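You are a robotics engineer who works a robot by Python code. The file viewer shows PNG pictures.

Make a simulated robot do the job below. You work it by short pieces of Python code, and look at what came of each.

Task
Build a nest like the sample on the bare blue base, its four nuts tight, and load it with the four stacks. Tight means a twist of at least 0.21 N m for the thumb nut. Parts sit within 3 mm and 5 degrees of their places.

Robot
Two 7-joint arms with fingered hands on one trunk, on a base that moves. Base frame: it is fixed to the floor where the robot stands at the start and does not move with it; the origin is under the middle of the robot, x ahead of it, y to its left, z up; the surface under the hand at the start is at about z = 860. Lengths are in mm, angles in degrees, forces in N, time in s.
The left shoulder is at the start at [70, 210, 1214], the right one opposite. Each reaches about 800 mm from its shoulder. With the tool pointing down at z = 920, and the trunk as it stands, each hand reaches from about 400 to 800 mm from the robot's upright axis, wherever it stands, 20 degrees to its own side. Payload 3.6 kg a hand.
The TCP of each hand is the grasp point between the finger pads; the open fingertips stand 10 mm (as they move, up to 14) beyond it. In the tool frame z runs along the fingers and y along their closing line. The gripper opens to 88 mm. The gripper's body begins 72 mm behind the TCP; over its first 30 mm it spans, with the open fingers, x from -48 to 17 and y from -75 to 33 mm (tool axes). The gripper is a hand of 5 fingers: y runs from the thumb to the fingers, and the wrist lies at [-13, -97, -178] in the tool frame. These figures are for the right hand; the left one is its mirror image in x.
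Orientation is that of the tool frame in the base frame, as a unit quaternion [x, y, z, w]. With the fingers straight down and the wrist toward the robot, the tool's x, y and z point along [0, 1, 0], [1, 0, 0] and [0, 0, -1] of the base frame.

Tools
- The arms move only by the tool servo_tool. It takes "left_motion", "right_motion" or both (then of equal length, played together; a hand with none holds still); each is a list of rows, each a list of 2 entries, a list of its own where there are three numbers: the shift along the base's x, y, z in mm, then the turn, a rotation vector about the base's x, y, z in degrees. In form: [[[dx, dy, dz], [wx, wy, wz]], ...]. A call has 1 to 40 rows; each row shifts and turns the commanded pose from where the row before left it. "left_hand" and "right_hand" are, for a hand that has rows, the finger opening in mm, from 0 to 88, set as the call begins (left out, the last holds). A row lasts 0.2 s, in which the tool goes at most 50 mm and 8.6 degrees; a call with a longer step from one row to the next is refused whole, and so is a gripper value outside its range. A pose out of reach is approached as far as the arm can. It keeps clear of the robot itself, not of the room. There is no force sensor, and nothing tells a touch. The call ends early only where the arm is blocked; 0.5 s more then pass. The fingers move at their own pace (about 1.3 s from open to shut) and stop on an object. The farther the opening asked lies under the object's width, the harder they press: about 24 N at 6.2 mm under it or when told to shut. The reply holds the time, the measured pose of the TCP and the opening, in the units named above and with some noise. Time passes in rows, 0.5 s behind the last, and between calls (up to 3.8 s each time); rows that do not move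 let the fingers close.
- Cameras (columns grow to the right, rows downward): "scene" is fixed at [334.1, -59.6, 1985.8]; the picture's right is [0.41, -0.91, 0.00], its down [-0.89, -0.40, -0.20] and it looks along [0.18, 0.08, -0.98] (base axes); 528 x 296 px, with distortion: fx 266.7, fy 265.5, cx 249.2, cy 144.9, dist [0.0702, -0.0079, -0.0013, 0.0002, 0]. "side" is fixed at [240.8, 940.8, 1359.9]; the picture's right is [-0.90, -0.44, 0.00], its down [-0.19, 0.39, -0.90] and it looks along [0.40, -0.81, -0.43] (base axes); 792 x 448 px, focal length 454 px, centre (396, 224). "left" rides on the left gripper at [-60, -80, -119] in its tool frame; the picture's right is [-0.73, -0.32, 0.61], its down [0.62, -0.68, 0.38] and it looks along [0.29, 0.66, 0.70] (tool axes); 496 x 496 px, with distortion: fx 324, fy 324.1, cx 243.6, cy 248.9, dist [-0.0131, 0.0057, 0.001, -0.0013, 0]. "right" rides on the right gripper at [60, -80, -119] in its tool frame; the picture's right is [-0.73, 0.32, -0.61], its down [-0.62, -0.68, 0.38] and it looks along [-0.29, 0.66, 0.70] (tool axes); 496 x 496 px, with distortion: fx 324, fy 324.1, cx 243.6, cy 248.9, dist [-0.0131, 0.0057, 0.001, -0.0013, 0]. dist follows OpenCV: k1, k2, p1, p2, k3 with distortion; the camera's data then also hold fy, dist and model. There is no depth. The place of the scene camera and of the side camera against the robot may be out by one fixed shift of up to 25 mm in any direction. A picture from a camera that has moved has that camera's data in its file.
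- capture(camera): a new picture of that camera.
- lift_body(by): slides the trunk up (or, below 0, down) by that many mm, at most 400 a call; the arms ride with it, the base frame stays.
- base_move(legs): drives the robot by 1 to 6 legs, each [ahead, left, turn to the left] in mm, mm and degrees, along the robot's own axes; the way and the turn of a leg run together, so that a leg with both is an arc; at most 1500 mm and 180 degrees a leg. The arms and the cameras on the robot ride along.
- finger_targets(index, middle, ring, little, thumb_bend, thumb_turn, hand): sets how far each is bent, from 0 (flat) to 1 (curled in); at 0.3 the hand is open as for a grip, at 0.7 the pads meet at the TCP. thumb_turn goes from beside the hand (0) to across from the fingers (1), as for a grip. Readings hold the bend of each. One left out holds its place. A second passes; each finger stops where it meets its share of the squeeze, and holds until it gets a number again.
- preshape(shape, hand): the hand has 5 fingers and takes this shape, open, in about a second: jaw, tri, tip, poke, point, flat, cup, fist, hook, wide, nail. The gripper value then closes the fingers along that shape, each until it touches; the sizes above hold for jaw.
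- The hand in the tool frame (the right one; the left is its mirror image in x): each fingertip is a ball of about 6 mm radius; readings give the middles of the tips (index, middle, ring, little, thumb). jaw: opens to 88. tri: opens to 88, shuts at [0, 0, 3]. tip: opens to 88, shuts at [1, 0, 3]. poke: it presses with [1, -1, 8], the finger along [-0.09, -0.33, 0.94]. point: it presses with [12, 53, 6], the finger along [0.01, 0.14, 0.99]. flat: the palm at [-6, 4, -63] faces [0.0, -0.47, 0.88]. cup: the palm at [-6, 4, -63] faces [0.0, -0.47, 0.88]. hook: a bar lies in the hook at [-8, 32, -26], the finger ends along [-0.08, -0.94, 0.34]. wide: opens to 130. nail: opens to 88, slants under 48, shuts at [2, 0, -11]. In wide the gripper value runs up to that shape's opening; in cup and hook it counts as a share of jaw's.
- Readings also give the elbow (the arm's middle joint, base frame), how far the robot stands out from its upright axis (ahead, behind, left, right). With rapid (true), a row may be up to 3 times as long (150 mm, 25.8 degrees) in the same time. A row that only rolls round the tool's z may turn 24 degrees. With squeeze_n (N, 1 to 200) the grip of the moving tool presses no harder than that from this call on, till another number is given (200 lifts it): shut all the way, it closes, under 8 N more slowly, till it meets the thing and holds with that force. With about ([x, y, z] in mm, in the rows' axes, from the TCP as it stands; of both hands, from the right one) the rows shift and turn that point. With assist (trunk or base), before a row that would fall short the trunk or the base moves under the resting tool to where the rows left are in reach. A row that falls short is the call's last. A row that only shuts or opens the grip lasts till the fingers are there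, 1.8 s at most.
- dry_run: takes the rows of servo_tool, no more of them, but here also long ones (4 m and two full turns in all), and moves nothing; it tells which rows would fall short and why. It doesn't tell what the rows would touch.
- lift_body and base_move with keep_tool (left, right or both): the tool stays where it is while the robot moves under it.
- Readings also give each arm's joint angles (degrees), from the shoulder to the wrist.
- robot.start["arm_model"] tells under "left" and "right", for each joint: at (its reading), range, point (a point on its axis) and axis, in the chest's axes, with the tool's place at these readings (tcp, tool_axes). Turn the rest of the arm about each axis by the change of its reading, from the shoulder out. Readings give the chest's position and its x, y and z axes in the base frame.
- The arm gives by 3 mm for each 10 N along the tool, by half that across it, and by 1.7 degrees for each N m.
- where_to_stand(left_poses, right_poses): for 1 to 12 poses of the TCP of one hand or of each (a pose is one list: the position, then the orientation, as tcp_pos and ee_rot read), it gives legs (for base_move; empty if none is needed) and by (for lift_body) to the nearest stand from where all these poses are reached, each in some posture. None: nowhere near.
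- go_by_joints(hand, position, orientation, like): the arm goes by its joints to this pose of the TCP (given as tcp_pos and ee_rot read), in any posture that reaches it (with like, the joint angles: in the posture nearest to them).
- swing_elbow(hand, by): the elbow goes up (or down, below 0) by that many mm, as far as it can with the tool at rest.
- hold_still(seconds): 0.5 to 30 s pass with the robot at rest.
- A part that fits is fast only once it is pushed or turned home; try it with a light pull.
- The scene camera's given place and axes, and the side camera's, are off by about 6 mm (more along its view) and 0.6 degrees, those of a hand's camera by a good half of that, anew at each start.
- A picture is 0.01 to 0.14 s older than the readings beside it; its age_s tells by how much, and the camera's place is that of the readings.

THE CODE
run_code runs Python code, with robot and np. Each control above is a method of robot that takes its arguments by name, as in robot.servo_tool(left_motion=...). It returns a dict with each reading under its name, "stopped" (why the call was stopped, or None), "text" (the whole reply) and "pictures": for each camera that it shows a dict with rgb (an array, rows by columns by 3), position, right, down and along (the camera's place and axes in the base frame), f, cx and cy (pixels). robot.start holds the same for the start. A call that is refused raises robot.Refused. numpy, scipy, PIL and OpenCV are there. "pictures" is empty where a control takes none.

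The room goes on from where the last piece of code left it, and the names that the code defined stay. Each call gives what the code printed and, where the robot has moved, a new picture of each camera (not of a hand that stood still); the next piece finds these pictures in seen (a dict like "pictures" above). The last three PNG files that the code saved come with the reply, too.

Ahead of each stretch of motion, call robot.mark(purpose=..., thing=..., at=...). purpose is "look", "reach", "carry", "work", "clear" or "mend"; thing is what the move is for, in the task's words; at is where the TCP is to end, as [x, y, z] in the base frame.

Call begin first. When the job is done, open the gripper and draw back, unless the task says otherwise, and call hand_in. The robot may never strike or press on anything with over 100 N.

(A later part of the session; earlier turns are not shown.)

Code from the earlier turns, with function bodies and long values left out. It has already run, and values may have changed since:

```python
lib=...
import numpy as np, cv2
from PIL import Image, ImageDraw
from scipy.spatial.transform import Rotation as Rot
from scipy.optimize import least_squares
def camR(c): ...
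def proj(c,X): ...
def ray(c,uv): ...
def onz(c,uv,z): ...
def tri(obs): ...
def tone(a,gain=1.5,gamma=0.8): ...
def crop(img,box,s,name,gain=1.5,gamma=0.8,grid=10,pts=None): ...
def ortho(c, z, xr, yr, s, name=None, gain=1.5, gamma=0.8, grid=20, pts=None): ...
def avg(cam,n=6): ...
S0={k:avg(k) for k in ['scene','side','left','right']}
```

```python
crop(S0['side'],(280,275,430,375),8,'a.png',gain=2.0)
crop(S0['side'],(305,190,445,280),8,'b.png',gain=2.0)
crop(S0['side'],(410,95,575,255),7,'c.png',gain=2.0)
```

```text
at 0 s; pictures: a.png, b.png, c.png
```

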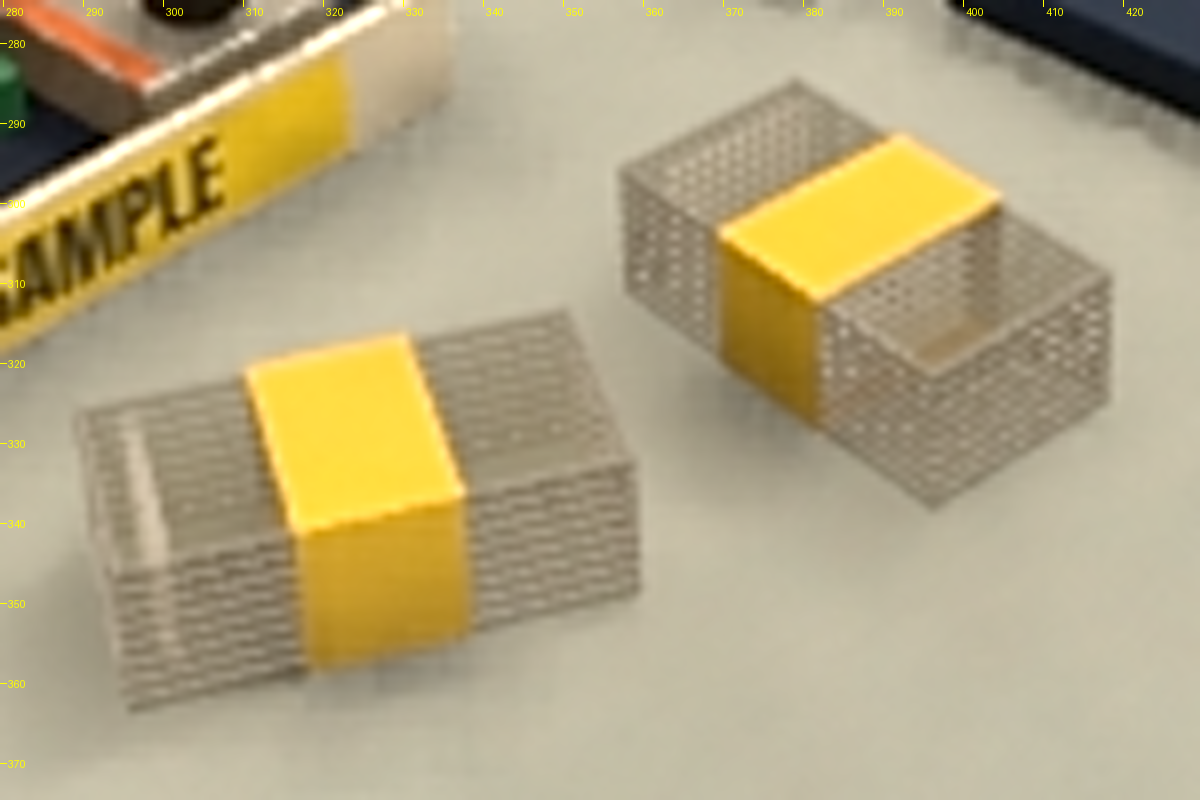

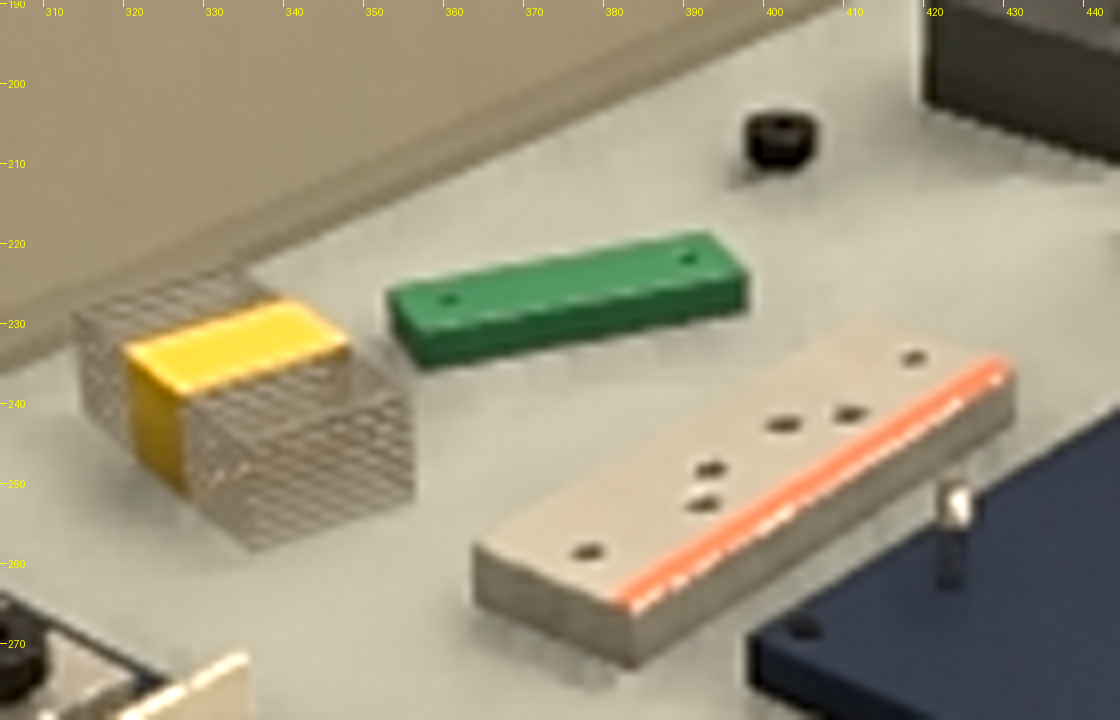

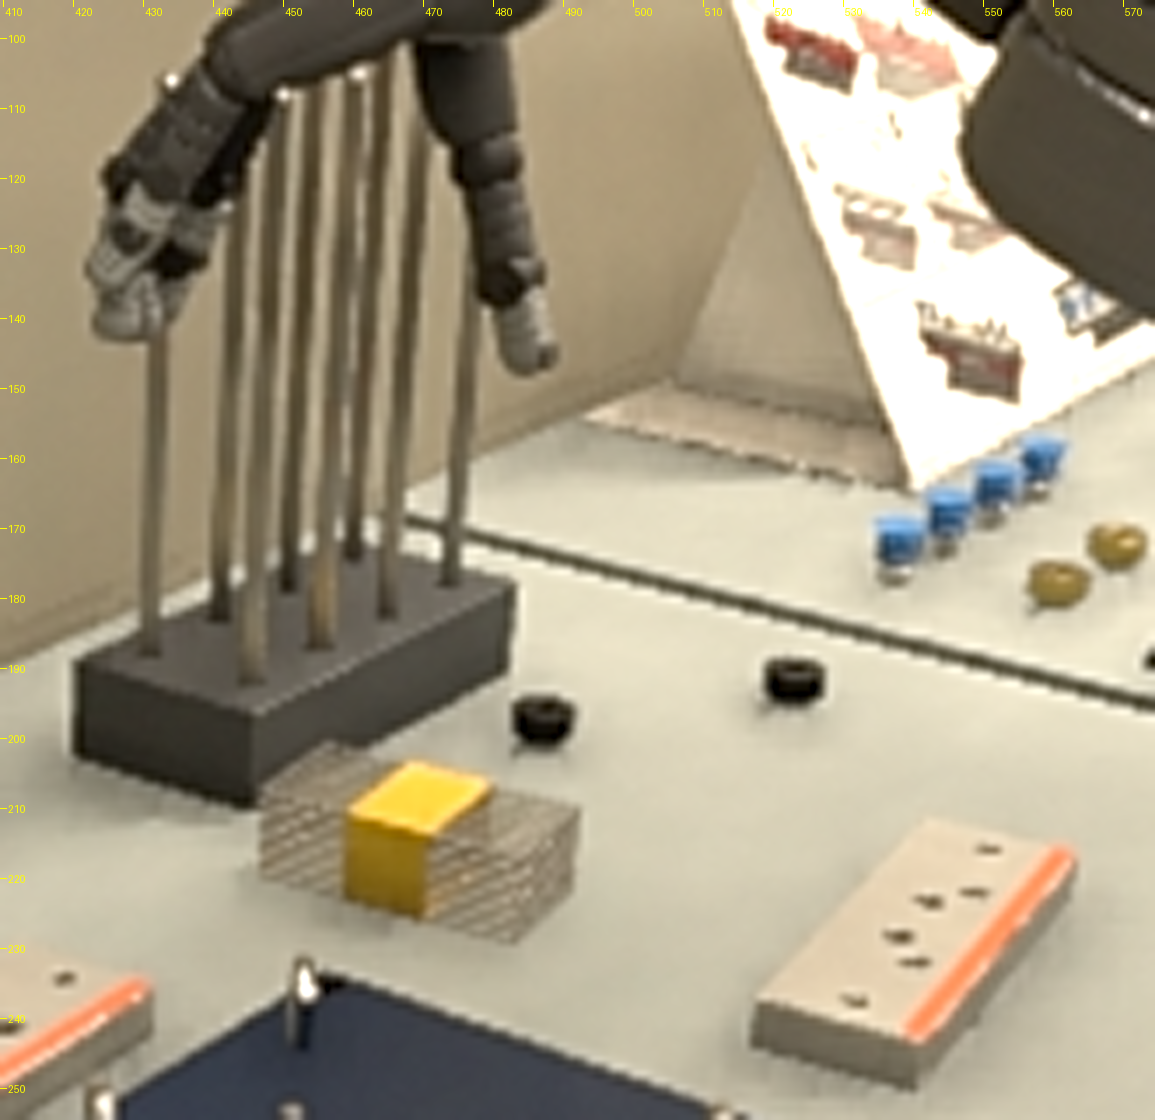

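```python
lib2=r'''
def gray(c): 
    a=c['rgb'].astype(np.float32); return a.mean(2)
def blob(c,uv,r=4,sign=-1,it=4,ch=None):
    g=gray(c) if ch is None else c['rgb'][...,ch].astype(np.float32)
    u,v=uv
    for i in range(it):
        R=int(np.ceil(r+2.5)); x0=int(round(u))-R; y0=int(round(v))-R
        x0=max(x0,0); y0=max(y0,0)
        p=g[y0:y0+2*R+1,x0:x0+2*R+1]; yy,xx=np.mgrid[y0:y0+p.shape[0],x0:x0+p.shape[1]]
        d=np.hypot(xx-u,yy-v); bg=np.median(p[(d>r)&(d<r+2)])
        w=(p-bg)*sign; mx=w[d<=r].max()
        w=np.clip(w-0.2*mx,0,0.5*mx)*(d<=r+0.5)
        u=(w*xx).sum()/w.sum(); v=(w*yy).sum()/w.sum()
    return np.array([u,v])
def adj(c,p):
    # p: shift (base), rotvec (deg, base)
    d=dict(c); R=Rot.from_rotvec(np.radians(p[3:6])).as_matrix()
    d['position']=np.array(c['position'])+p[:3]
    for k in ['right','down','along']: d[k]=R@np.array(c[k])
    return d
'''
open('lib.py','a').write(lib2); exec(lib2)
L=S0['left'];Sd=S0['side'];Sc=S0['scene'];Rr=S0['right']
obs={}
def add(n,cam,uv): obs.setdefault(n,{})[cam]=np.array(uv,float)
for i,uv in enumerate([(317,280),(345,271.5),(353.5,259),(377.5,247),(393.5,247.7),(423,227.5)]): add('A%d'%i,'left',blob(L,uv,5))
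for i,uv in enumerate([(378,258.6),(392.5,252.5),(393.4,248.2),(402.5,242.6),(410.8,241.3),(418.7,234.3)]): add('A%d'%i,'side',blob(Sd,uv,2.4))
for i,p in enumerate([(646,212),(630,173),(637,154),(629,122),(615,107),(613,66)]): add('A%d'%i,'scene',blob(Sc,proj(Sc,[*p,860]),1.8))
for i,uv in enumerate([(531.7,237.4),(540,232),(538,228.2),(542.3,223.2),(548.7,221.8),(550.7,215.7)]): add('B%d'%i,'side',blob(Sd,uv,2.2))
for i,p in enumerate([(366,-37),(353,-76),(362,-94),(358,-128),(344,-143),(346,-185)]): add('B%d'%i,'scene',blob(Sc,proj(Sc,[*p,860]),1.8))
for i,uv in enumerate([(345.7,176),(401.7,166)]): add('G%d'%i,'left',blob(L,uv,3.5,ch=1))
for i,uv in enumerate([(360.8,227),(390.5,222)]): add('G%d'%i,'side',blob(Sd,uv,1.8,ch=1))
for i,p in enumerate([(760,85),(708,26)]): add('G%d'%i,'scene',blob(Sc,proj(Sc,[*p,860]),1.6,ch=1))
# stud tops
add('sFL','left',(366.3,316.3)); add('sFR','left',(471.7,277)); add('sNL','left',(425.3,474)); add('dF','left',(434,333)); add('dN','left',(476,418.3))
add('sFL','side',(423.8,250.3)); add('sFR','side',(453.1,232.3)); add('sNL','side',(485.1,273.8)); add('sNR','side',(512.8,253.8)); add('dF','side',(451.3,253)); add('dN','side',(483.8,265.8))
for n,p in dict(sFL=(557,186),sFR=(529,77),sNL=(409,224),sNR=(381,113),dF=(507,137),dN=(429,157)).items(): add(n,'scene',blob(Sc,proj(Sc,[*p,860]),2,sign=1))
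# base screws
add('kFL','left',(338,323)); add('kFL','side',(405.1,268)); add('kFL','scene',proj(Sc,[578,220,860]))
add('kNL','side',(478,300.2)); add('kNL','scene',proj(Sc,[405,264,860]))
add('kNR','side',(526,259.5)); add('kNR','scene',proj(Sc,[356,72,860]))
# nuts centre
add('n1','left',blob(L,(463,105),14)); add('n1','right',blob(Rr,(67.5,149.5),11)); add('n1','side',blob(Sd,(402.2,207.3),6)); add('n1','scene',blob(Sc,proj(Sc,[725,-82,860]),5))
add('n2','right',blob(Rr,(82.5,294),13)); add('n2','side',blob(Sd,(487,197.3),6)); add('n2','scene',blob(Sc,proj(Sc,[534,-254,860]),5))
add('n3','right',blob(Rr,(100.7,378.7),14)); add('n3','side',blob(Sd,(523,191.8),6)); add('n3','scene',blob(Sc,proj(Sc,[450,-344,860]),5))
add('n4','side',blob(Sd,(385,407),13)); add('n4','scene',blob(Sc,proj(Sc,[450,553,860]),5))
# rods: tops and feet; N near row, F far row, 0 leftmost
for n,uv,p in [('tN0',(129,95.5),(717,-195)),('tN1',(161,136),(701,-257)),('tN2',(192,174),(686,-319)),('tN3',(222,211),(669,-382)),('tF0',(162,88),(780,-211)),('tF1',(190.7,124),(764,-273)),('tF2',(218,158.5),(748,-335)),('tF3',(245,193),(732,-398))]:
    add(n,'right',uv); add(n,'scene',blob(Sc,proj(Sc,[*p,860]),1.8,sign=1))
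add('tF0','side',(434,106)); add('tN0','side',(450,108)); add('tN1','side',(460.7,105))
for n,uv,p,s in [('fN0',(76,202.5),(638,-164),(445.3,191.5)),('fN1',(98,228.5),(626,-214),(455.2,186.6)),('fN2',(119.7,253.5),(613,-263),(464.8,182)),('fN3',(141,278),(600,-313),(473.8,177.6)),('fF1',(123,214),(674,-226),(440.8,182.6)),('fF2',(143,238),(661,-276),(450.5,178.4)),('fF3',None,(649,-326),(460,173.8)),('fF0',(102.3,190),None,(431,187.6))]:
    if uv: add(n,'right',uv)
    if p: add(n,'scene',proj(Sc,[*p,860]))
    add(n,'side',s)
names=list(obs); cams=['left','right','side','scene']
X0=np.array([tri([(S0[c],uv) for c,uv in obs[n].items()])[0] for n in names])
def res(x):
    r=[]; C={c:adj(S0[c],x[6*i:6*i+6]) for i,c in enumerate(cams)}
    X=x[27:].reshape(-1,3); sh=x[24:27]
    for j,n in enumerate(names):
        for c,uv in obs[n].items(): r+=list((proj(C[c],X[j])-uv)/(0.3 if n[0] in 'ABG' else 0.6))
    r+=list(x[0:3]/2.2)+list(x[3:6]/0.22)+list(x[6:9]/2.2)+list(x[9:12]/0.22)
    r+=list((x[12:15]-sh)/4)+list(x[15:18]/0.4)+list((x[18:21]-sh)/4)+list(x[21:24]/0.4)+list(sh/12)
    zs=[X[j,2] for j,n in enumerate(names) if n[0] in 'AB']; r+=list((np.array(zs)-np.mean(zs))/0.2)
    zs=[X[j,2] for j,n in enumerate(names) if n[0] in 't']; r+=list((np.array(zs)-np.mean(zs))/0.5)
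    zs=[X[j,2] for j,n in enumerate(names) if n[0] in 'f']; r+=list((np.array(zs)-np.mean(zs))/0.5)
    zs=[X[j,2] for j,n in enumerate(names) if n[0] in 'n']; r+=list((np.array(zs)-np.mean(zs))/0.5)
    zs=[X[j,2] for j,n in enumerate(names) if n[0] in 's']; r+=list((np.array(zs)-np.mean(zs))/0.5)
    return np.array(r)
sol=least_squares(res,np.r_[np.zeros(27),X0.ravel()],loss='soft_l1')
np.set_printoptions(precision=2,suppress=True,linewidth=150)
print(sol.x[:24].reshape(4,6),sol.x[24:27],sol.cost)
C0={c:adj(S0[c],sol.x[6*i:6*i+6]) for i,c in enumerate(cams)}
PT=dict(zip(names,sol.x[27:].reshape(-1,3)))
for n in names: print(n,PT[n],{c:round(float(np.linalg.norm(proj(C0[c],PT[n])-uv)),2) for c,uv in obs[n].items()})
```

```text
[[-0.22 -1.01  0.01  0.05 -0.04 -0.23]
 [ 0.05  1.04 -0.25  0.08  0.09  0.05]
 [ 4.17 -0.34  8.56 -0.09  0.04  0.06]
 [ 7.52 -1.07 10.26 -0.56 -0.19  0.09]] [ 5.49 -0.67  8.98] 9.31721796720823
A0 [652.46 197.77 879.85] {'left': 0.13, 'side': 0.2, 'scene': 0.25}
A1 [636.83 159.79 879.82] {'left': 0.05, 'side': 0.03, 'scene': 0.22}
A2 [644.3  141.27 879.81] {'left': 0.01, 'side': 0.15, 'scene': 0.11}
A3 [637.13 108.08 879.85] {'left': 0.02, 'side': 0.11, 'scene': 0.13}
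A4 [622.91  94.37 879.83] {'left': 0.01, 'side': 0.01, 'scene': 0.07}
A5 [621.33  53.56 879.85] {'left': 0.14, 'side': 0.35, 'scene': 0.06}
B0 [376.66 -49.58 879.83] {'side': 0.05, 'scene': 0.04}
B1 [364.   -87.8  879.84] {'side': 0.02, 'scene': 0.02}
B2 [ 372.65 -105.87  879.83] {'side': 0.03, 'scene': 0.03}
B3 [ 368.2  -139.48  879.84] {'side': 0.08, 'scene': 0.14}
B4 [ 355.16 -154.4   879.84] {'side': 0.04, 'scene': 0.03}
B5 [ 356.91 -195.73  879.82] {'side': 0.11, 'scene': 0.14}
G0 [768.2   73.99 876.29] {'left': 0.07, 'side': 0.09, 'scene': 0.06}
G1 [715.95  13.79 876.31] {'left': 0.03, 'side': 0.1, 'scene': 0.22}
sFL [560.42 166.64 908.09] {'left': 0.12, 'side': 0.17, 'scene': 0.38}
sFR [534.    60.78 908.14] {'left': 0.12, 'side': 0.2, 'scene': 0.24}
sNL [418.09 202.52 908.25] {'left': 0.05, 'side': 0.5, 'scene': 0.36}
dF [514.03 122.16 890.18] {'left': 0.12, 'side': 0.24, 'scene': 0.19}
dN [437.03 141.28 889.19] {'left': 0.05, 'side': 0.03, 'scene': 0.2}
sNR [389.96  97.31 908.  ] {'side': 0.46, 'scene': 0.42}
kFL [585.35 204.91 878.6 ] {'left': 0.07, 'side': 0.03, 'scene': 0.33}
kNL [415.56 248.96 878.76] {'side': 0.06, 'scene': 0.14}
kNR [367.28  58.9  879.17] {'side': 0.06, 'scene': 0.12}
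n1 [735.47 -93.82 869.72] {'left': 0.12, 'right': 0.11, 'side': 0.04, 'scene': 0.03}
n2 [ 545.34 -265.78  869.67] {'right': 0.04, 'side': 0.06, 'scene': 0.04}
n3 [ 461.81 -356.81  869.68] {'right': 0.01, 'side': 0.08, 'scene': 0.07}
n4 [459.63 538.63 869.65] {'side': 0.06, 'scene': 0.15}
tN0 [ 638.89 -172.68 1134.01] {'right': 0.11, 'scene': 0.41, 'side': 0.25}
tN1 [ 626.07 -221.5  1133.89] {'right': 0.22, 'scene': 0.06, 'side': 0.51}
tN2 [ 613.94 -269.47 1133.89] {'right': 0.09, 'scene': 0.31}
tN3 [ 601.71 -317.81 1133.94] {'right': 0.11, 'scene': 0.35}
tF0 [ 687.36 -184.94 1133.83] {'right': 0.03, 'scene': 0.17, 'side': 0.26}
tF1 [ 675.12 -233.49 1133.9 ] {'right': 0.03, 'scene': 0.08}
tF2 [ 662.86 -281.21 1133.93] {'right': 0.06, 'scene': 0.11}
tF3 [ 650.31 -329.97 1133.89] {'right': 0.08, 'scene': 0.21}
fN0 [ 640.59 -172.56  905.92] {'right': 0.16, 'scene': 0.13, 'side': 0.22}
fN1 [ 628.04 -220.93  905.87] {'right': 0.1, 'scene': 0.17, 'side': 0.05}
fN2 [ 615.73 -269.04  905.88] {'right': 0.07, 'scene': 0.2, 'side': 0.02}
fN3 [ 603.51 -317.34  905.88] {'right': 0.05, 'scene': 0.1, 'side': 0.03}
fF1 [ 676.8  -233.13  905.9 ] {'right': 0.16, 'scene': 0.36, 'side': 0.04}
fF2 [ 664.06 -281.67  905.83] {'right': 0.12, 'scene': 0.28, 'side': 0.25}
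fF3 [ 651.47 -330.02  905.92] {'scene': 0.08, 'side': 0.16}
fF0 [ 688.6  -184.78  905.88] {'right': 0.22, 'side': 0.43}
at 0 s; pictures: none, as the robot has not moved
```

```python
sd=C0['side'];sc=C0['scene'];lf=C0['left'];rt=C0['right']
def vert(c,top_uv,bot_uv,ztop=None,zbot=None):
    if ztop is not None:
        p=onz(c,top_uv,ztop); zs=np.arange(800,1200,0.1); q=proj(c,np.c_[np.full_like(zs,p[0]),np.full_like(zs,p[1]),zs]); i=np.argmin(np.linalg.norm(q-bot_uv,axis=1)); return p,zs[i],np.linalg.norm(q[i]-bot_uv)
    p=onz(c,bot_uv,zbot); zs=np.arange(800,1200,0.1); q=proj(c,np.c_[np.full_like(zs,p[0]),np.full_like(zs,p[1]),zs]); i=np.argmin(np.linalg.norm(q-top_uv,axis=1)); return p,zs[i],np.linalg.norm(q[i]-top_uv)
print('barA',vert(sd,(383.7,266.2),(383.9,273.3),ztop=879.8), vert(sd,(363.7,257.3),(363.9,265),ztop=879.8))
print('barB',vert(sd,(541,243.5),(540.2,250.3),ztop=879.8))
print('base',vert(sd,(480.6,305.3),(480.2,312.3),ztop=878))
print('bar corners',[onz(lf,uv,879.8) for uv in [(302.3,268),(313.7,303.5),(447.5,241),(424,203.7)]])
print('green corners',[onz(lf,uv,876.3) for uv in [(338.3,168.7),(335.5,186),(413.7,174.5),(413.3,154)]])
for nm,top,bot in [('S1',[(289,325.8),(350.3,313.2),(359,332.3),(294.5,346)],[(295.7,363.3),(359.5,349)]),('S2',[(357,295.8),(379,284.3),(418.7,308.5),(396.3,321.3)],[(396.3,338.2),(418.2,325)]),('S3',[(313.7,228.8),(333.5,222.3),(356,238),(335.5,244.8)],[(336.3,258.6),(356.5,251.7)]),('S4',[(446.5,208),(456.5,200.3),(492.3,209.5),(483.5,217.3)],[(483,229.3),(491.3,221.5)])]:
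    a=vert(sd,top[3],bot[0],zbot=862); b=vert(sd,top[2],bot[1],zbot=862)
    T=np.array([onz(sd,uv,(a[1]+b[1])/2) for uv in top])
    print(nm,a[1],b[1],T.mean(0),[round(float(np.linalg.norm(T[i]-T[(i+1)%4])),1) for i in range(4)],[round(float(np.degrees(np.arctan2(*(T[i]-T[(i+1)%4])[1::-1]))),1) for i in range(4)])
# sample rods
for t,b in [((202.4,156.8),(224.7,284.3)),((213.3,161),(235.3,291)),((224.8,161.7),(244,292)),((275,149),(288,271))]:
    print(vert(sd,t,b,zbot=896))
print(vert(sd,(249,213.5),(257.7,283),zbot=896))
print('sample nuts',[onz(sd,uv,912) for uv in [(210.3,265),(254,294),(303.3,269)]])
crop(S0['side'],(368,390,402,424),24,'a.png',gain=3.0,grid=5)
crop(S0['left'],(443,85,483,125),20,'b.png',gain=5.0,grid=5)
crop(S0['side'],(190,130,300,230),9,'c.png',gain=2.0)
```

```text
barA (array([627.52, 219.9 , 879.8 ]), np.float64(862.5000000000142), np.float64(0.10400853139139542)) (array([683.47, 206.07, 879.8 ]), np.float64(860.5000000000138), np.float64(0.07191881787884863))
barB (array([351.74, -28.94, 879.8 ]), np.float64(862.1000000000141), np.float64(0.2515167202511732))
base (array([406.97, 261.17, 878.  ]), np.float64(862.5000000000142), np.float64(0.2807190246337839))
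bar corners [array([683.22, 206.61, 879.8 ]), array([626.47, 218.97, 879.8 ]), array([590.39,  46.24, 879.8 ]), array([646.98,  32.4 , 879.8 ])]
green corners [array([790.68,  74.2 , 876.3 ]), array([766.73,  94.94, 876.3 ]), array([693.24,  12.49, 876.3 ]), array([720.07,  -7.56, 876.3 ])]
S1 896.4000000000219 896.3000000000219 [610.4  462.16 896.35] [103.1, 53.6, 102.4, 52.5] [45.5, -43.6, -135.1, 137.3]
S2 897.4000000000221 897.4000000000221 [551.71 351.3  897.4 ] [53.8, 103.9, 52.5, 102.0] [70.6, -20.5, -111.3, 160.2]
S3 896.800000000022 897.3000000000221 [784.11 164.96 897.05] [55.2, 102.5, 53.4, 99.8] [66.5, -27.3, -116.3, 153.7]
S4 895.1000000000216 896.1000000000219 [ 550.18 -112.07  895.6 ] [61.3, 104.9, 57.4, 103.7] [84.4, -9.6, -96.6, 172.5]
(array([852.54, 435.21, 896.  ]), np.float64(1144.0000000000782), np.float64(2.0941127858736857))
(array([818.43, 443.23, 896.  ]), np.float64(1144.2000000000783), np.float64(1.5093394308268355))
(array([801.8 , 438.61, 896.  ]), np.float64(1143.6000000000781), np.float64(3.07855213612776))
(array([775.98, 344.13, 896.  ]), np.float64(1143.700000000078), np.float64(1.4288336811509363))
(array([799.95, 404.21, 896.  ]), np.float64(1039.7000000000544), np.float64(1.9885062338138486))
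sample nuts [array([908.17, 413.8 , 912.  ]), array([762.78, 452.54, 912.  ]), array([736.24, 345.38, 912.  ])]
at 0 s; pictures: a.png, b.png, c.png
```

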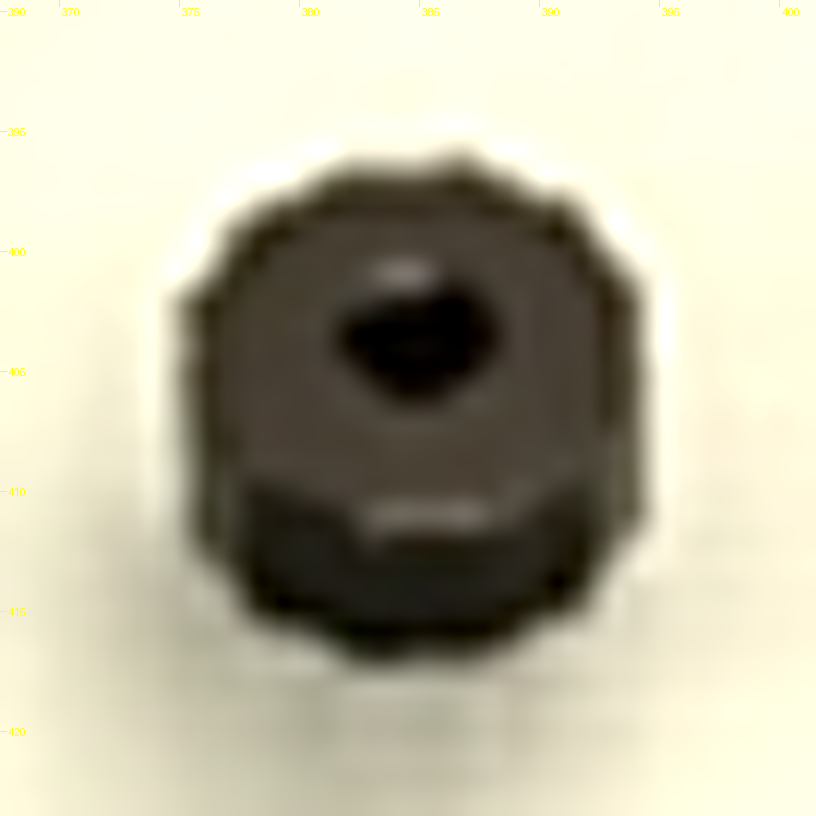

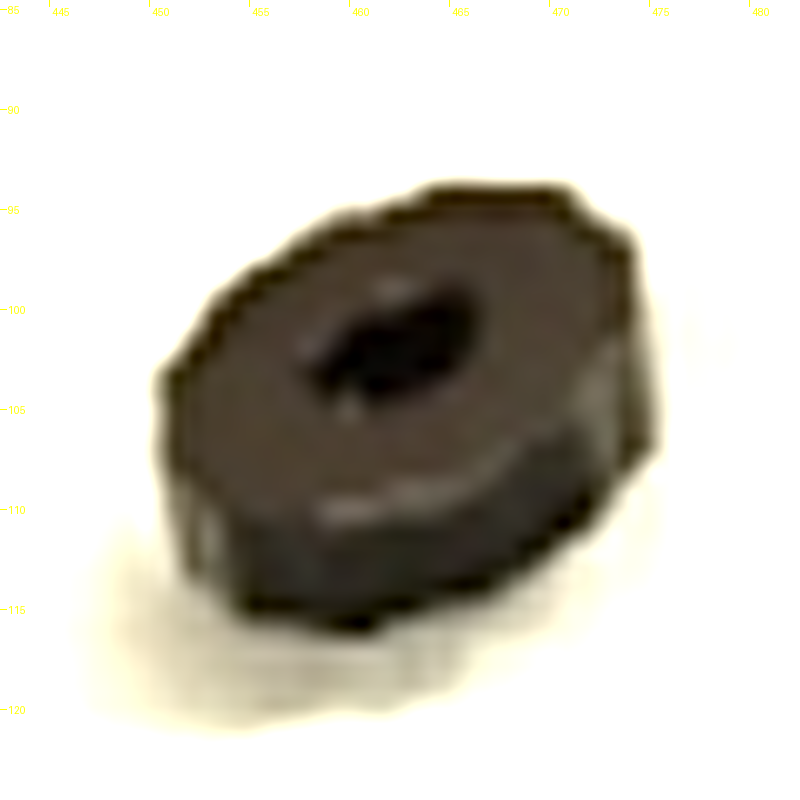

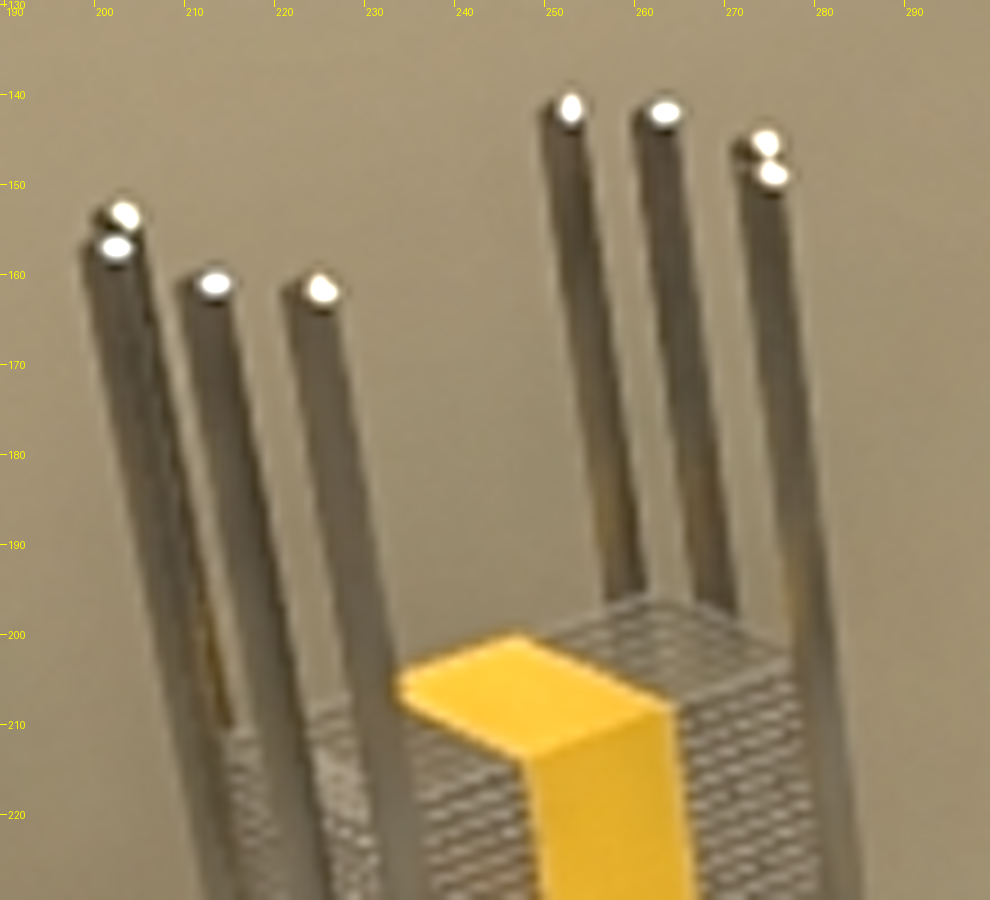

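```python
lib3=r'''
def rodr(a,t):
    K=np.array([[0,-a[2],a[1]],[a[2],0,-a[0]],[-a[1],a[0],0]]); return np.eye(3)+np.sin(t)*K+(1-np.cos(t))*K@K
AM=robot.start['arm_model']
def fk(h,q,jac=False):
    m=AM[h]; R=np.eye(3); t=np.zeros(3); ax=[];pt=[]
    for i in range(7):
        a=np.array(m['axis'][i]); a=a/np.linalg.norm(a); p=np.array(m['point'][i])
        ax.append(R@a); pt.append(R@p+t)
        Ri=rodr(a,np.radians(q[i]-m['at'][i])); t=R@(p-Ri@p)+t; R=R@Ri
    P=R@np.array(m['tcp'])+t; T=R@np.array(m['tool_axes']).T
    if jac:
        J=np.array([np.r_[np.cross(ax[i],P-pt[i]),ax[i]] for i in range(7)]).T
        return P,T,J,pt
    return P,T
R0=np.array([[0,1,0],[1,0,0],[0,0,-1.]]).T
def Rz(a): return Rot.from_euler('z',a,degrees=True).as_matrix()
def ori(yaw,pitch=0,roll=0):
    # pitch>0: fingers point forward (wrist lower and further back); roll about the closing line
    return Rz(yaw)@Rot.from_euler('x',roll,degrees=True).as_matrix()@Rot.from_euler('y',-pitch,degrees=True).as_matrix()@R0
def ik(h,P,T,q0,n=60,marg=2):
    rg=np.array(AM[h]['range']); lo=rg[:,0]+marg; hi=rg[:,1]-marg; q=np.clip(np.array(q0,float),lo,hi)
    for k in range(n):
        p,t,J,pt=fk(h,q,True)
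        e=np.r_[(P-p)/200,Rot.from_matrix(T@t.T).as_rotvec()]
        if np.linalg.norm(e)<1e-3: break
        J=J.copy(); J[:3]/=200; w=np.ones(7)
        for it in range(3):
            Jw=J*w; dq=w*(Jw.T@np.linalg.solve(Jw@Jw.T+1e-3*np.eye(6),e))
            bad=((q<=lo+1e-6)&(dq<0))|((q>=hi-1e-6)&(dq>0))
            if not bad.any(): break
            w[bad]=0
        dq=np.degrees(dq); s=np.abs(dq).max()
        if s>15: dq*=15/s
        q=np.clip(q+dq,lo,hi)
    return q,np.linalg.norm(e),pt
'''
open('lib.py','a').write(lib3); exec(lib3)
for h in ['left','right']:
    p,t,J,pt=fk(h,AM[h]['at'],True); print(h,p,t, np.linalg.norm(pt[3]-pt[1]),np.linalg.norm(pt[5]-pt[3]))
    print([np.linalg.norm(fk(h,[0,0,0,a,0,0,0],True)[3][5]-pt[1]) for a in [2,10,20,40,90,144]])
# closed-form style sweep: elbow swivel
def feas(h,P,yaw,chest,pitch=0,roll=0,head=0,seeds=None):
    Rb=Rz(head); Pc=Rb.T@(np.array(P,float)-chest); T=Rb.T@ori(yaw,pitch,roll); out=[]
    for s in seeds or SEEDS[h]:
        q,e,pt=ik(h,Pc,T,s,40)
        if e<3e-3: out.append((q,pt[3]))
    return out
SEEDS={'left':[AM['left']['at'],[40,30,-30,90,20,-30,0],[60,80,-70,90,90,-50,40]],'right':[AM['right']['at'],[40,30,-30,90,20,-30,0],[60,80,-70,90,90,-50,40]]}
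import time; t0=time.time()
for dz in [-100,0,100,190]:
  for h,P in [('left',(418,202,910)),('left',(560,166,910)),('right',(390,97,910)),('right',(534,61,910))]:
    print(dz,h,P,''.join('#' if feas(h,P,y,np.array([3,0,1214+dz])) else '.' for y in range(-180,181,15)))
print(time.time()-t0)
```

```text
left [494.3 178.1 -58.8] [[-0.  1.  0.]
 [ 1.  0. -0.]
 [-0.  0. -1.]] 308.1505151707522 292.7336844300635
[np.float64(599.0110222718179), np.float64(600.8865761871374), np.float64(599.117288152163), np.float64(581.9571803198004), np.float64(464.215722207795), np.float64(240.65242206146527)]
right [ 429.9 -321.2   42.4] [[-0.  1.  0.]
 [ 1.  0.  0.]
 [ 0.  0. -1.]] 308.10548518324043 292.68066215587254
[np.float64(598.8837537352823), np.float64(600.7598763449388), np.float64(598.9921631198132), np.float64(581.8380306229465), np.float64(464.12659974523825), np.float64(240.61391839512757)]
-100 left (418, 202, 910) ..#################......
-100 left (560, 166, 910) ....##############.......
-100 right (390, 97, 910) ..........##############.
-100 right (534, 61, 910) .........############....
0 left (418, 202, 910) ##################.....##
0 left (560, 166, 910) ....###############......
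0 right (390, 97, 910) #.........###############
0 right (534, 61, 910) .........############....
100 left (418, 202, 910) #################......##
100 left (560, 166, 910) ....###############......
100 right (390, 97, 910) #..........##############
100 right (534, 61, 910) .........###########.....
190 left (418, 202, 910) ##################.....##
190 left (560, 166, 910) ......#############......
190 right (390, 97, 910) ..........##############.
190 right (534, 61, 910) ..........#########......
18.278491497039795
at 0 s; pictures: none, as the robot has not moved
```

```python
crop(S0['side'],(500,0,792,448),2.5,'a.png',gain=3.0,grid=20)
crop(S0['scene'],(0,120,330,296),4,'b.png',gain=2.5,grid=20)
def quat(yaw,pitch=0,roll=0): return list(Rot.from_matrix(ori(yaw,pitch,roll)).as_quat())
for kw in [dict(left_poses=[[742,44,870]+quat(-41)]),dict(left_poses=[[784,165,880]+quat(-114)]),dict(right_poses=[[784,165,880]+quat(66)]),dict(right_poses=[[735,-94,870]+quat(0)]),dict(left_poses=[[460,539,870]+quat(0)])]:
    print(robot.where_to_stand(**kw)['text'])
print('edge',onz(sd,(628,211),862),onz(sd,(420,433),862), 'back', onz(sd,(107,325),862),onz(sd,(420,186),862))
```

```text
legs: [[150.0, 0.0, 0.0]]
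by: -100.0
legs: [[300.0, 150.0, 0.0]]
by: -100.0
legs: [[300.0, 150.0, 0.0]]
by: 0.0
legs: [[150.0, 0.0, 0.0]]
by: 0.0
legs: []
by: 0.0
edge [ 175.87 -365.05  862.  ] [401.43 549.51 862.  ] back [984.92 587.51 862.  ] [ 764.95 -287.36  862.  ]
at 0 s; pictures: scene, side, a.png, b.png
```

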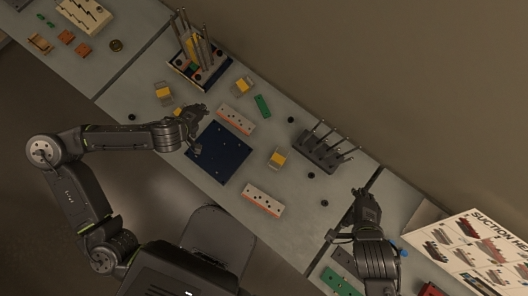

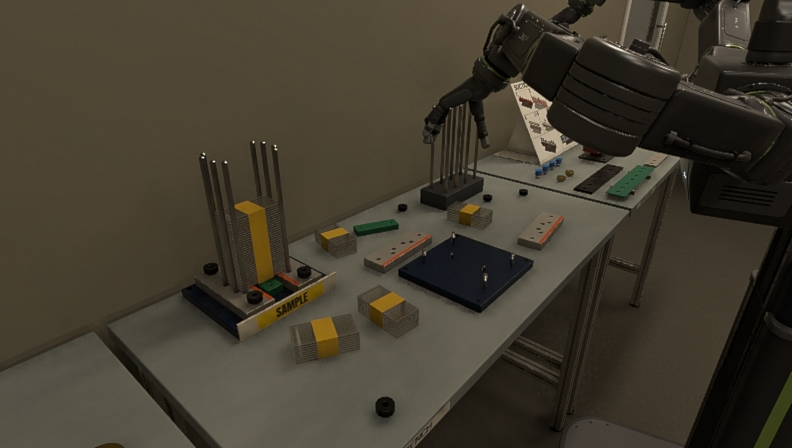

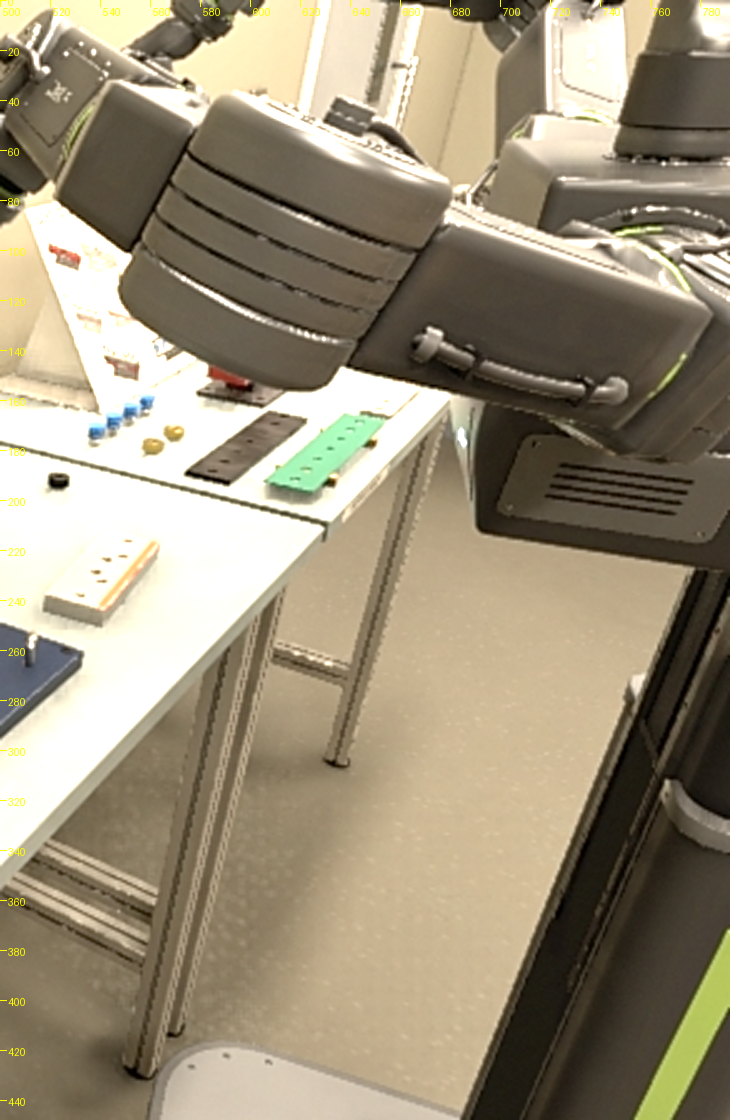

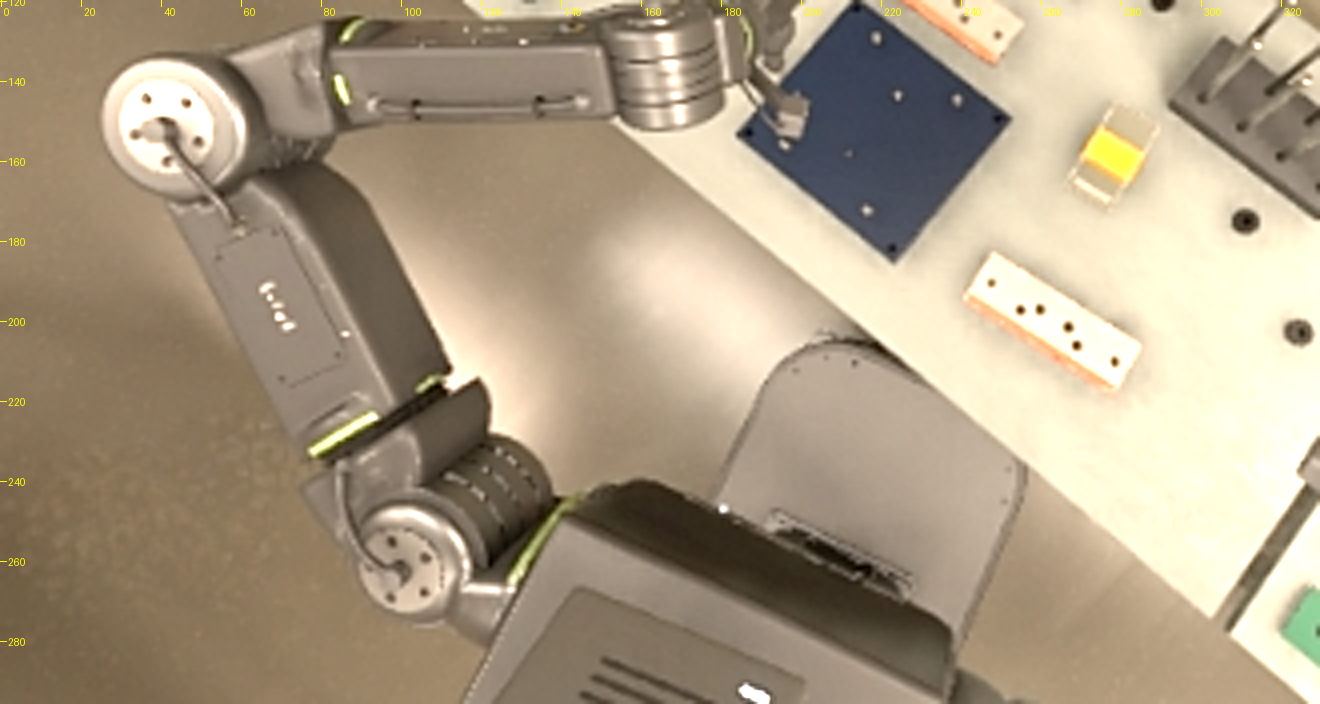

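```python
def ony(c,uv,y):
    r=ray(c,uv); p=np.array(c['position']); return p+r*(y-p[1])/r[1]
for y in [100,130,160]: print(y,ony(sd,(691,211),y),ony(sd,(718,70),y))
for y in [0,50]: print(y,ony(sd,(778,228),y),ony(sd,(686,446),y))
print(tri([(sd,(718,70)),(sc,(141.5,249))]))
print(tri([(sd,(697,56)),(sc,(237,292))]))
print('base front',[onz(sc,uv,z) for z in (200,300) for uv in [(210,204),(256,238)]])
def best(h,P,yaw,stand,dzs,pitch=0):
    out=''
    for dz in dzs:
        ch=np.array([stand[0],stand[1],1214+dz]); f=feas(h,P,yaw,ch,pitch,head=stand[2])
        T=ori(yaw,pitch); w=np.array(P)+T@np.array([13 if h=='left' else -13,-97,-178]); wc=Rz(stand[2]).T@(w-ch)
        sh=np.array([67.5,210 if h=='left' else -210,0])
        out+=' %s%3d'%('#' if f else '.',np.linalg.norm(wc-sh))
    return out+' wrist %s'%wc[:2].round()
tasks=[('green',"left",(742,44,870),-41),('green put','left',(475,132,885),-104),('barA','left',(637,126,871),-12),('barA put','left',(462,79,887),-104),('barB','right',(367,-123,871),-8),('barB put','right',(489,184,887),76),('n1','right',(735,-94,870),10),('n4','left',(460,539,870),0),
('rodF0','right',(687,-185,1180),0),('rodN3','right',(602,-318,1130),0),('rodput','right',(455,187,1160),50),('rodput','right',(430,95,1160),40),('S1','left',(610,462,880),-44),('S2','left',(552,351,880),-110),('S3','right',(784,165,880),66),('S4','right',(550,-112,880),84),('stackL hi','left',(475,132,1180),-14),('stackL lo','left',(475,132,915),-14),('stackR hi','right',(475,132,1180),-14),('stackR lo','right',(475,132,915),-14)]
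for st in [(60,0,0),(80,100,-14),(140,130,0)]:
    print(st)
    for n,h,P,y in tasks: print('  %-10s'%n,best(h,P,y,st,[-50,0,100,190]))
```

```text
100 [ 108.44  100.   1060.61] [ 128.63  100.   1284.4 ]
130 [ 113.31  130.   1071.6 ] [ 132.78  130.   1287.4 ]
160 [ 118.19  160.   1082.59] [ 136.94  160.   1290.4 ]
0 [ -41.79    0.   1017.75] [-36.     0.   458.73]
50 [ -26.54   50.   1036.4 ] [-21.06  50.   507.1 ]
(array([ 130.33,  125.16, 1287.47]), [1.6710448617379843, 0.8909889333013835])
(array([ 135.57, -129.83, 1284.79]), [0.7144181728152608, 0.4974743149565741])
base front [array([217.28, 144.11, 200.  ]), array([ 147.5 , -215.88,  200.  ]), array([224.2 , 132.71, 300.  ]), array([ 158.31, -207.24,  300.  ])]
(60, 0, 0)
  green       #569 #581 .617 .661 wrist [617. 117.]
  green put   #396 #412 #458 #513 wrist [451. 223.]
  barA        #435 #451 #496 #550 wrist [485. 159.]
  barA put    #385 #401 #448 #503 wrist [438. 170.]
  barB        .202 .234 #312 #392 wrist [ 209. -122.]
  barB put    #469 #482 #522 #570 wrist [418.  87.]
  n1          #534 #547 #585 .631 wrist [ 582. -124.]
  n4          #431 #447 #493 #546 wrist [303. 552.]
  rodF0       #501 #484 #464 #464 wrist [ 530. -198.]
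  rodN3       #421 #407 #396 #407 wrist [ 445. -331.]
  rodput      #452 #435 #418 #422 wrist [343. 104.]
  rodput      #374 #354 #332 #338 wrist [304.  23.]
  S1          #545 #557 #592 .636 wrist [489. 539.]
  S2          #532 #544 #581 .626 wrist [537. 438.]
  S3          .696 .706 .734 .770 wrist [696.  71.]
  S4          #438 #452 #496 #548 wrist [ 493. -210.]
  stackL hi   #324 #297 #263 #263 wrist [324. 168.]
  stackL lo   #269 #286 #341 #405 wrist [324. 168.]
  stackR hi   #474 #455 #434 #435 wrist [318. 143.]
  stackR lo   #438 #449 #485 #532 wrist [318. 143.]
(80, 100, -14)
  green       #523 #536 #575 .622 wrist [575. 161.]
  green put   #336 #355 #407 #468 wrist [389. 224.]
  barA        #388 #406 #456 #513 wrist [437. 170.]
  barA put    #338 #356 #408 #468 wrist [389. 169.]
  barB        .208 .240 #317 #395 wrist [ 237. -170.]
  barB put    #446 #460 #501 #552 wrist [390.  83.]
  n1          #559 #571 .608 .652 wrist [599. -81.]
  n4          #333 #354 #410 #473 wrist [165. 507.]
  rodF0       #537 #521 #503 #503 wrist [ 567. -166.]
  rodN3       #483 #470 #461 #471 wrist [ 517. -315.]
  rodput      #418 #400 #381 #386 wrist [312.  82.]
  rodput      #351 #329 #305 #311 wrist [294.  -6.]
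  S1          #446 #460 #503 #554 wrist [349. 539.]
  S2          #441 #455 #498 #550 wrist [420. 453.]
  S3          .696 .706 .734 .770 wrist [663. 136.]
  S4          #478 #492 #532 #581 wrist [ 534. -186.]
  stackL hi   #295 #264 .226 .227 wrist [279. 140.]
  stackL lo   .233 #253 #313 #382 wrist [279. 140.]
  stackR hi   #432 #412 #388 #389 wrist [279. 114.]
  stackR lo   #392 #404 #445 #495 wrist [279. 114.]
(140, 130, 0)
  green       #532 #545 #583 .630 wrist [537. -13.]
  green put   #340 #358 #410 #471 wrist [371.  93.]
  barA        #399 #416 #465 #522 wrist [405.  29.]
  barA put    #350 #368 #418 #477 wrist [358.  40.]
  barB        .137 .181 #275 #362 wrist [ 129. -252.]
  barB put    #332 #351 #403 #464 wrist [338. -43.]
  n1          #451 #466 #511 #563 wrist [ 502. -254.]
  n4          #287 #310 #374 #442 wrist [223. 422.]
  rodF0       #444 #425 #402 #402 wrist [ 450. -328.]
  rodN3       #415 #400 #389 #400 wrist [ 365. -461.]
  rodput      #319 #295 #269 #276 wrist [263. -26.]
  rodput      #255 .224 .188 .198 wrist [ 224. -107.]
  S1          #409 #425 #470 #525 wrist [409. 409.]
  S2          #415 #431 #476 #530 wrist [457. 308.]
  S3          #579 #590 .624 .666 wrist [616. -59.]
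  S4          #383 #400 #449 #505 wrist [ 413. -340.]
  stackL hi   #313 #285 #250 #250 wrist [244.  38.]
  stackL lo   #256 #274 #330 #396 wrist [244.  38.]
  stackR hi   #340 #315 #283 #284 wrist [238.  13.]
  stackR lo   #289 #305 #357 #418 wrist [238.  13.]
at 0 s; pictures: none, as the robot has not moved
```

```python
cs=[robot.capture(camera='left')['pictures']['left'] for i in range(8)]
print(np.array([c['position'] for c in cs])); print(np.array([c['along'] for c in cs])*100)
print([float(np.std(cs[i]['rgb'].astype(float)-cs[i+1]['rgb'])) for i in range(4)])
print(robot.capture(camera='left'))
help(robot)
```

```text
[[ 418.4  116.3 1272.7]
 [ 418.4  116.3 1272.7]
 [ 418.4  116.3 1272.7]
 [ 418.4  116.3 1272.7]
 [ 418.4  116.3 1272.7]
 [ 418.4  116.3 1272.7]
 [ 418.4  116.3 1272.7]
 [ 418.4  116.3 1272.7]]
[[ 65.63  28.95 -69.67]
 [ 65.63  28.95 -69.67]
 [ 65.63  28.95 -69.67]
 [ 65.63  28.95 -69.67]
 [ 65.63  28.95 -69.67]
 [ 65.63  28.95 -69.67]
 [ 65.63  28.95 -69.67]
 [ 65.63  28.95 -69.67]]
[1.5881881232058022, 1.6609847314688675, 3.0174511753375493, 2.3523080630665705]
{'stopped': None, 'text': 'taken', 'taken': '', 'pictures': {'left': {'position': array([ 418.4,  116.3, 1272.7]), 'right': array([-0.32, -0.73, -0.61]), 'down': array([-0.68,  0.62, -0.38]), 'along': array([ 0.66,  0.29, -0.7 ]), 'f': 324.0, 'cx': 243.6, 'cy': 248.9, 'fy': 324.1, 'dist': array([-0.01,  0.01,  0.  , -0.  ,  0.  ]), 'model': 'radial', 'age_s': 0.043, 'rgb': array([[[76, 65, 50],
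        [77, 67, 51],
        [76, 67, 51],
        ...,
        [68, 59, 43],
        [66, 58, 42],
        [66, 59, 42]],

       [[76, 66, 49],
        [76, 67, 50],
        [76, 67, 51],
        ...,
        [66, 58, 42],
        [67, 59, 43],
        [65, 58, 42]],

       [[76, 65, 48],
        [77, 68, 50],
        [77, 67, 51],
        ...,
        [67, 59, 43],
        [66, 58, 42],
        [65, 58, 42]],

       ...,

       [[27, 25, 19],
        [34, 33, 26],
        [32, 30, 24],
        ...,
        [24, 27, 32],
        [25, 27, 32],
        [25, 27, 33]],

       [[26, 24, 19],
        [33, 31, 25],
        [39, 37, 30],
        ...,
        [26, 28, 32],
        [25, 27, 33],
        [24, 26, 32]],

       [[25, 23, 19],
        [31, 29, 23],
        [40, 38, 32],
        ...,
        [25, 26, 30],
        [27, 28, 34],
        [26, 28, 34]]], shape=(496, 496, 3), dtype=uint8)}}}
Help on Robot in module __main__ object:

class Robot(builtins.object)
 |  Methods defined here:
 |
 |  __getattr__(self, name)
 |
 |  __init__(self)
 |      Initialize self.  See help(type(self)) for accurate signature.
 |
 |  ----------------------------------------------------------------------
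 |  Data descriptors defined here:
 |
 |  __dict__
 |      dictionary for instance variables
 |
 |  __weakref__
 |      list of weak references to the object
 |
 |  ----------------------------------------------------------------------
 |  Data and other attributes defined here:
 |
 |  Refused = <class '__main__.Refused'>
at 0 s; pictures: none, as the robot has not moved
```

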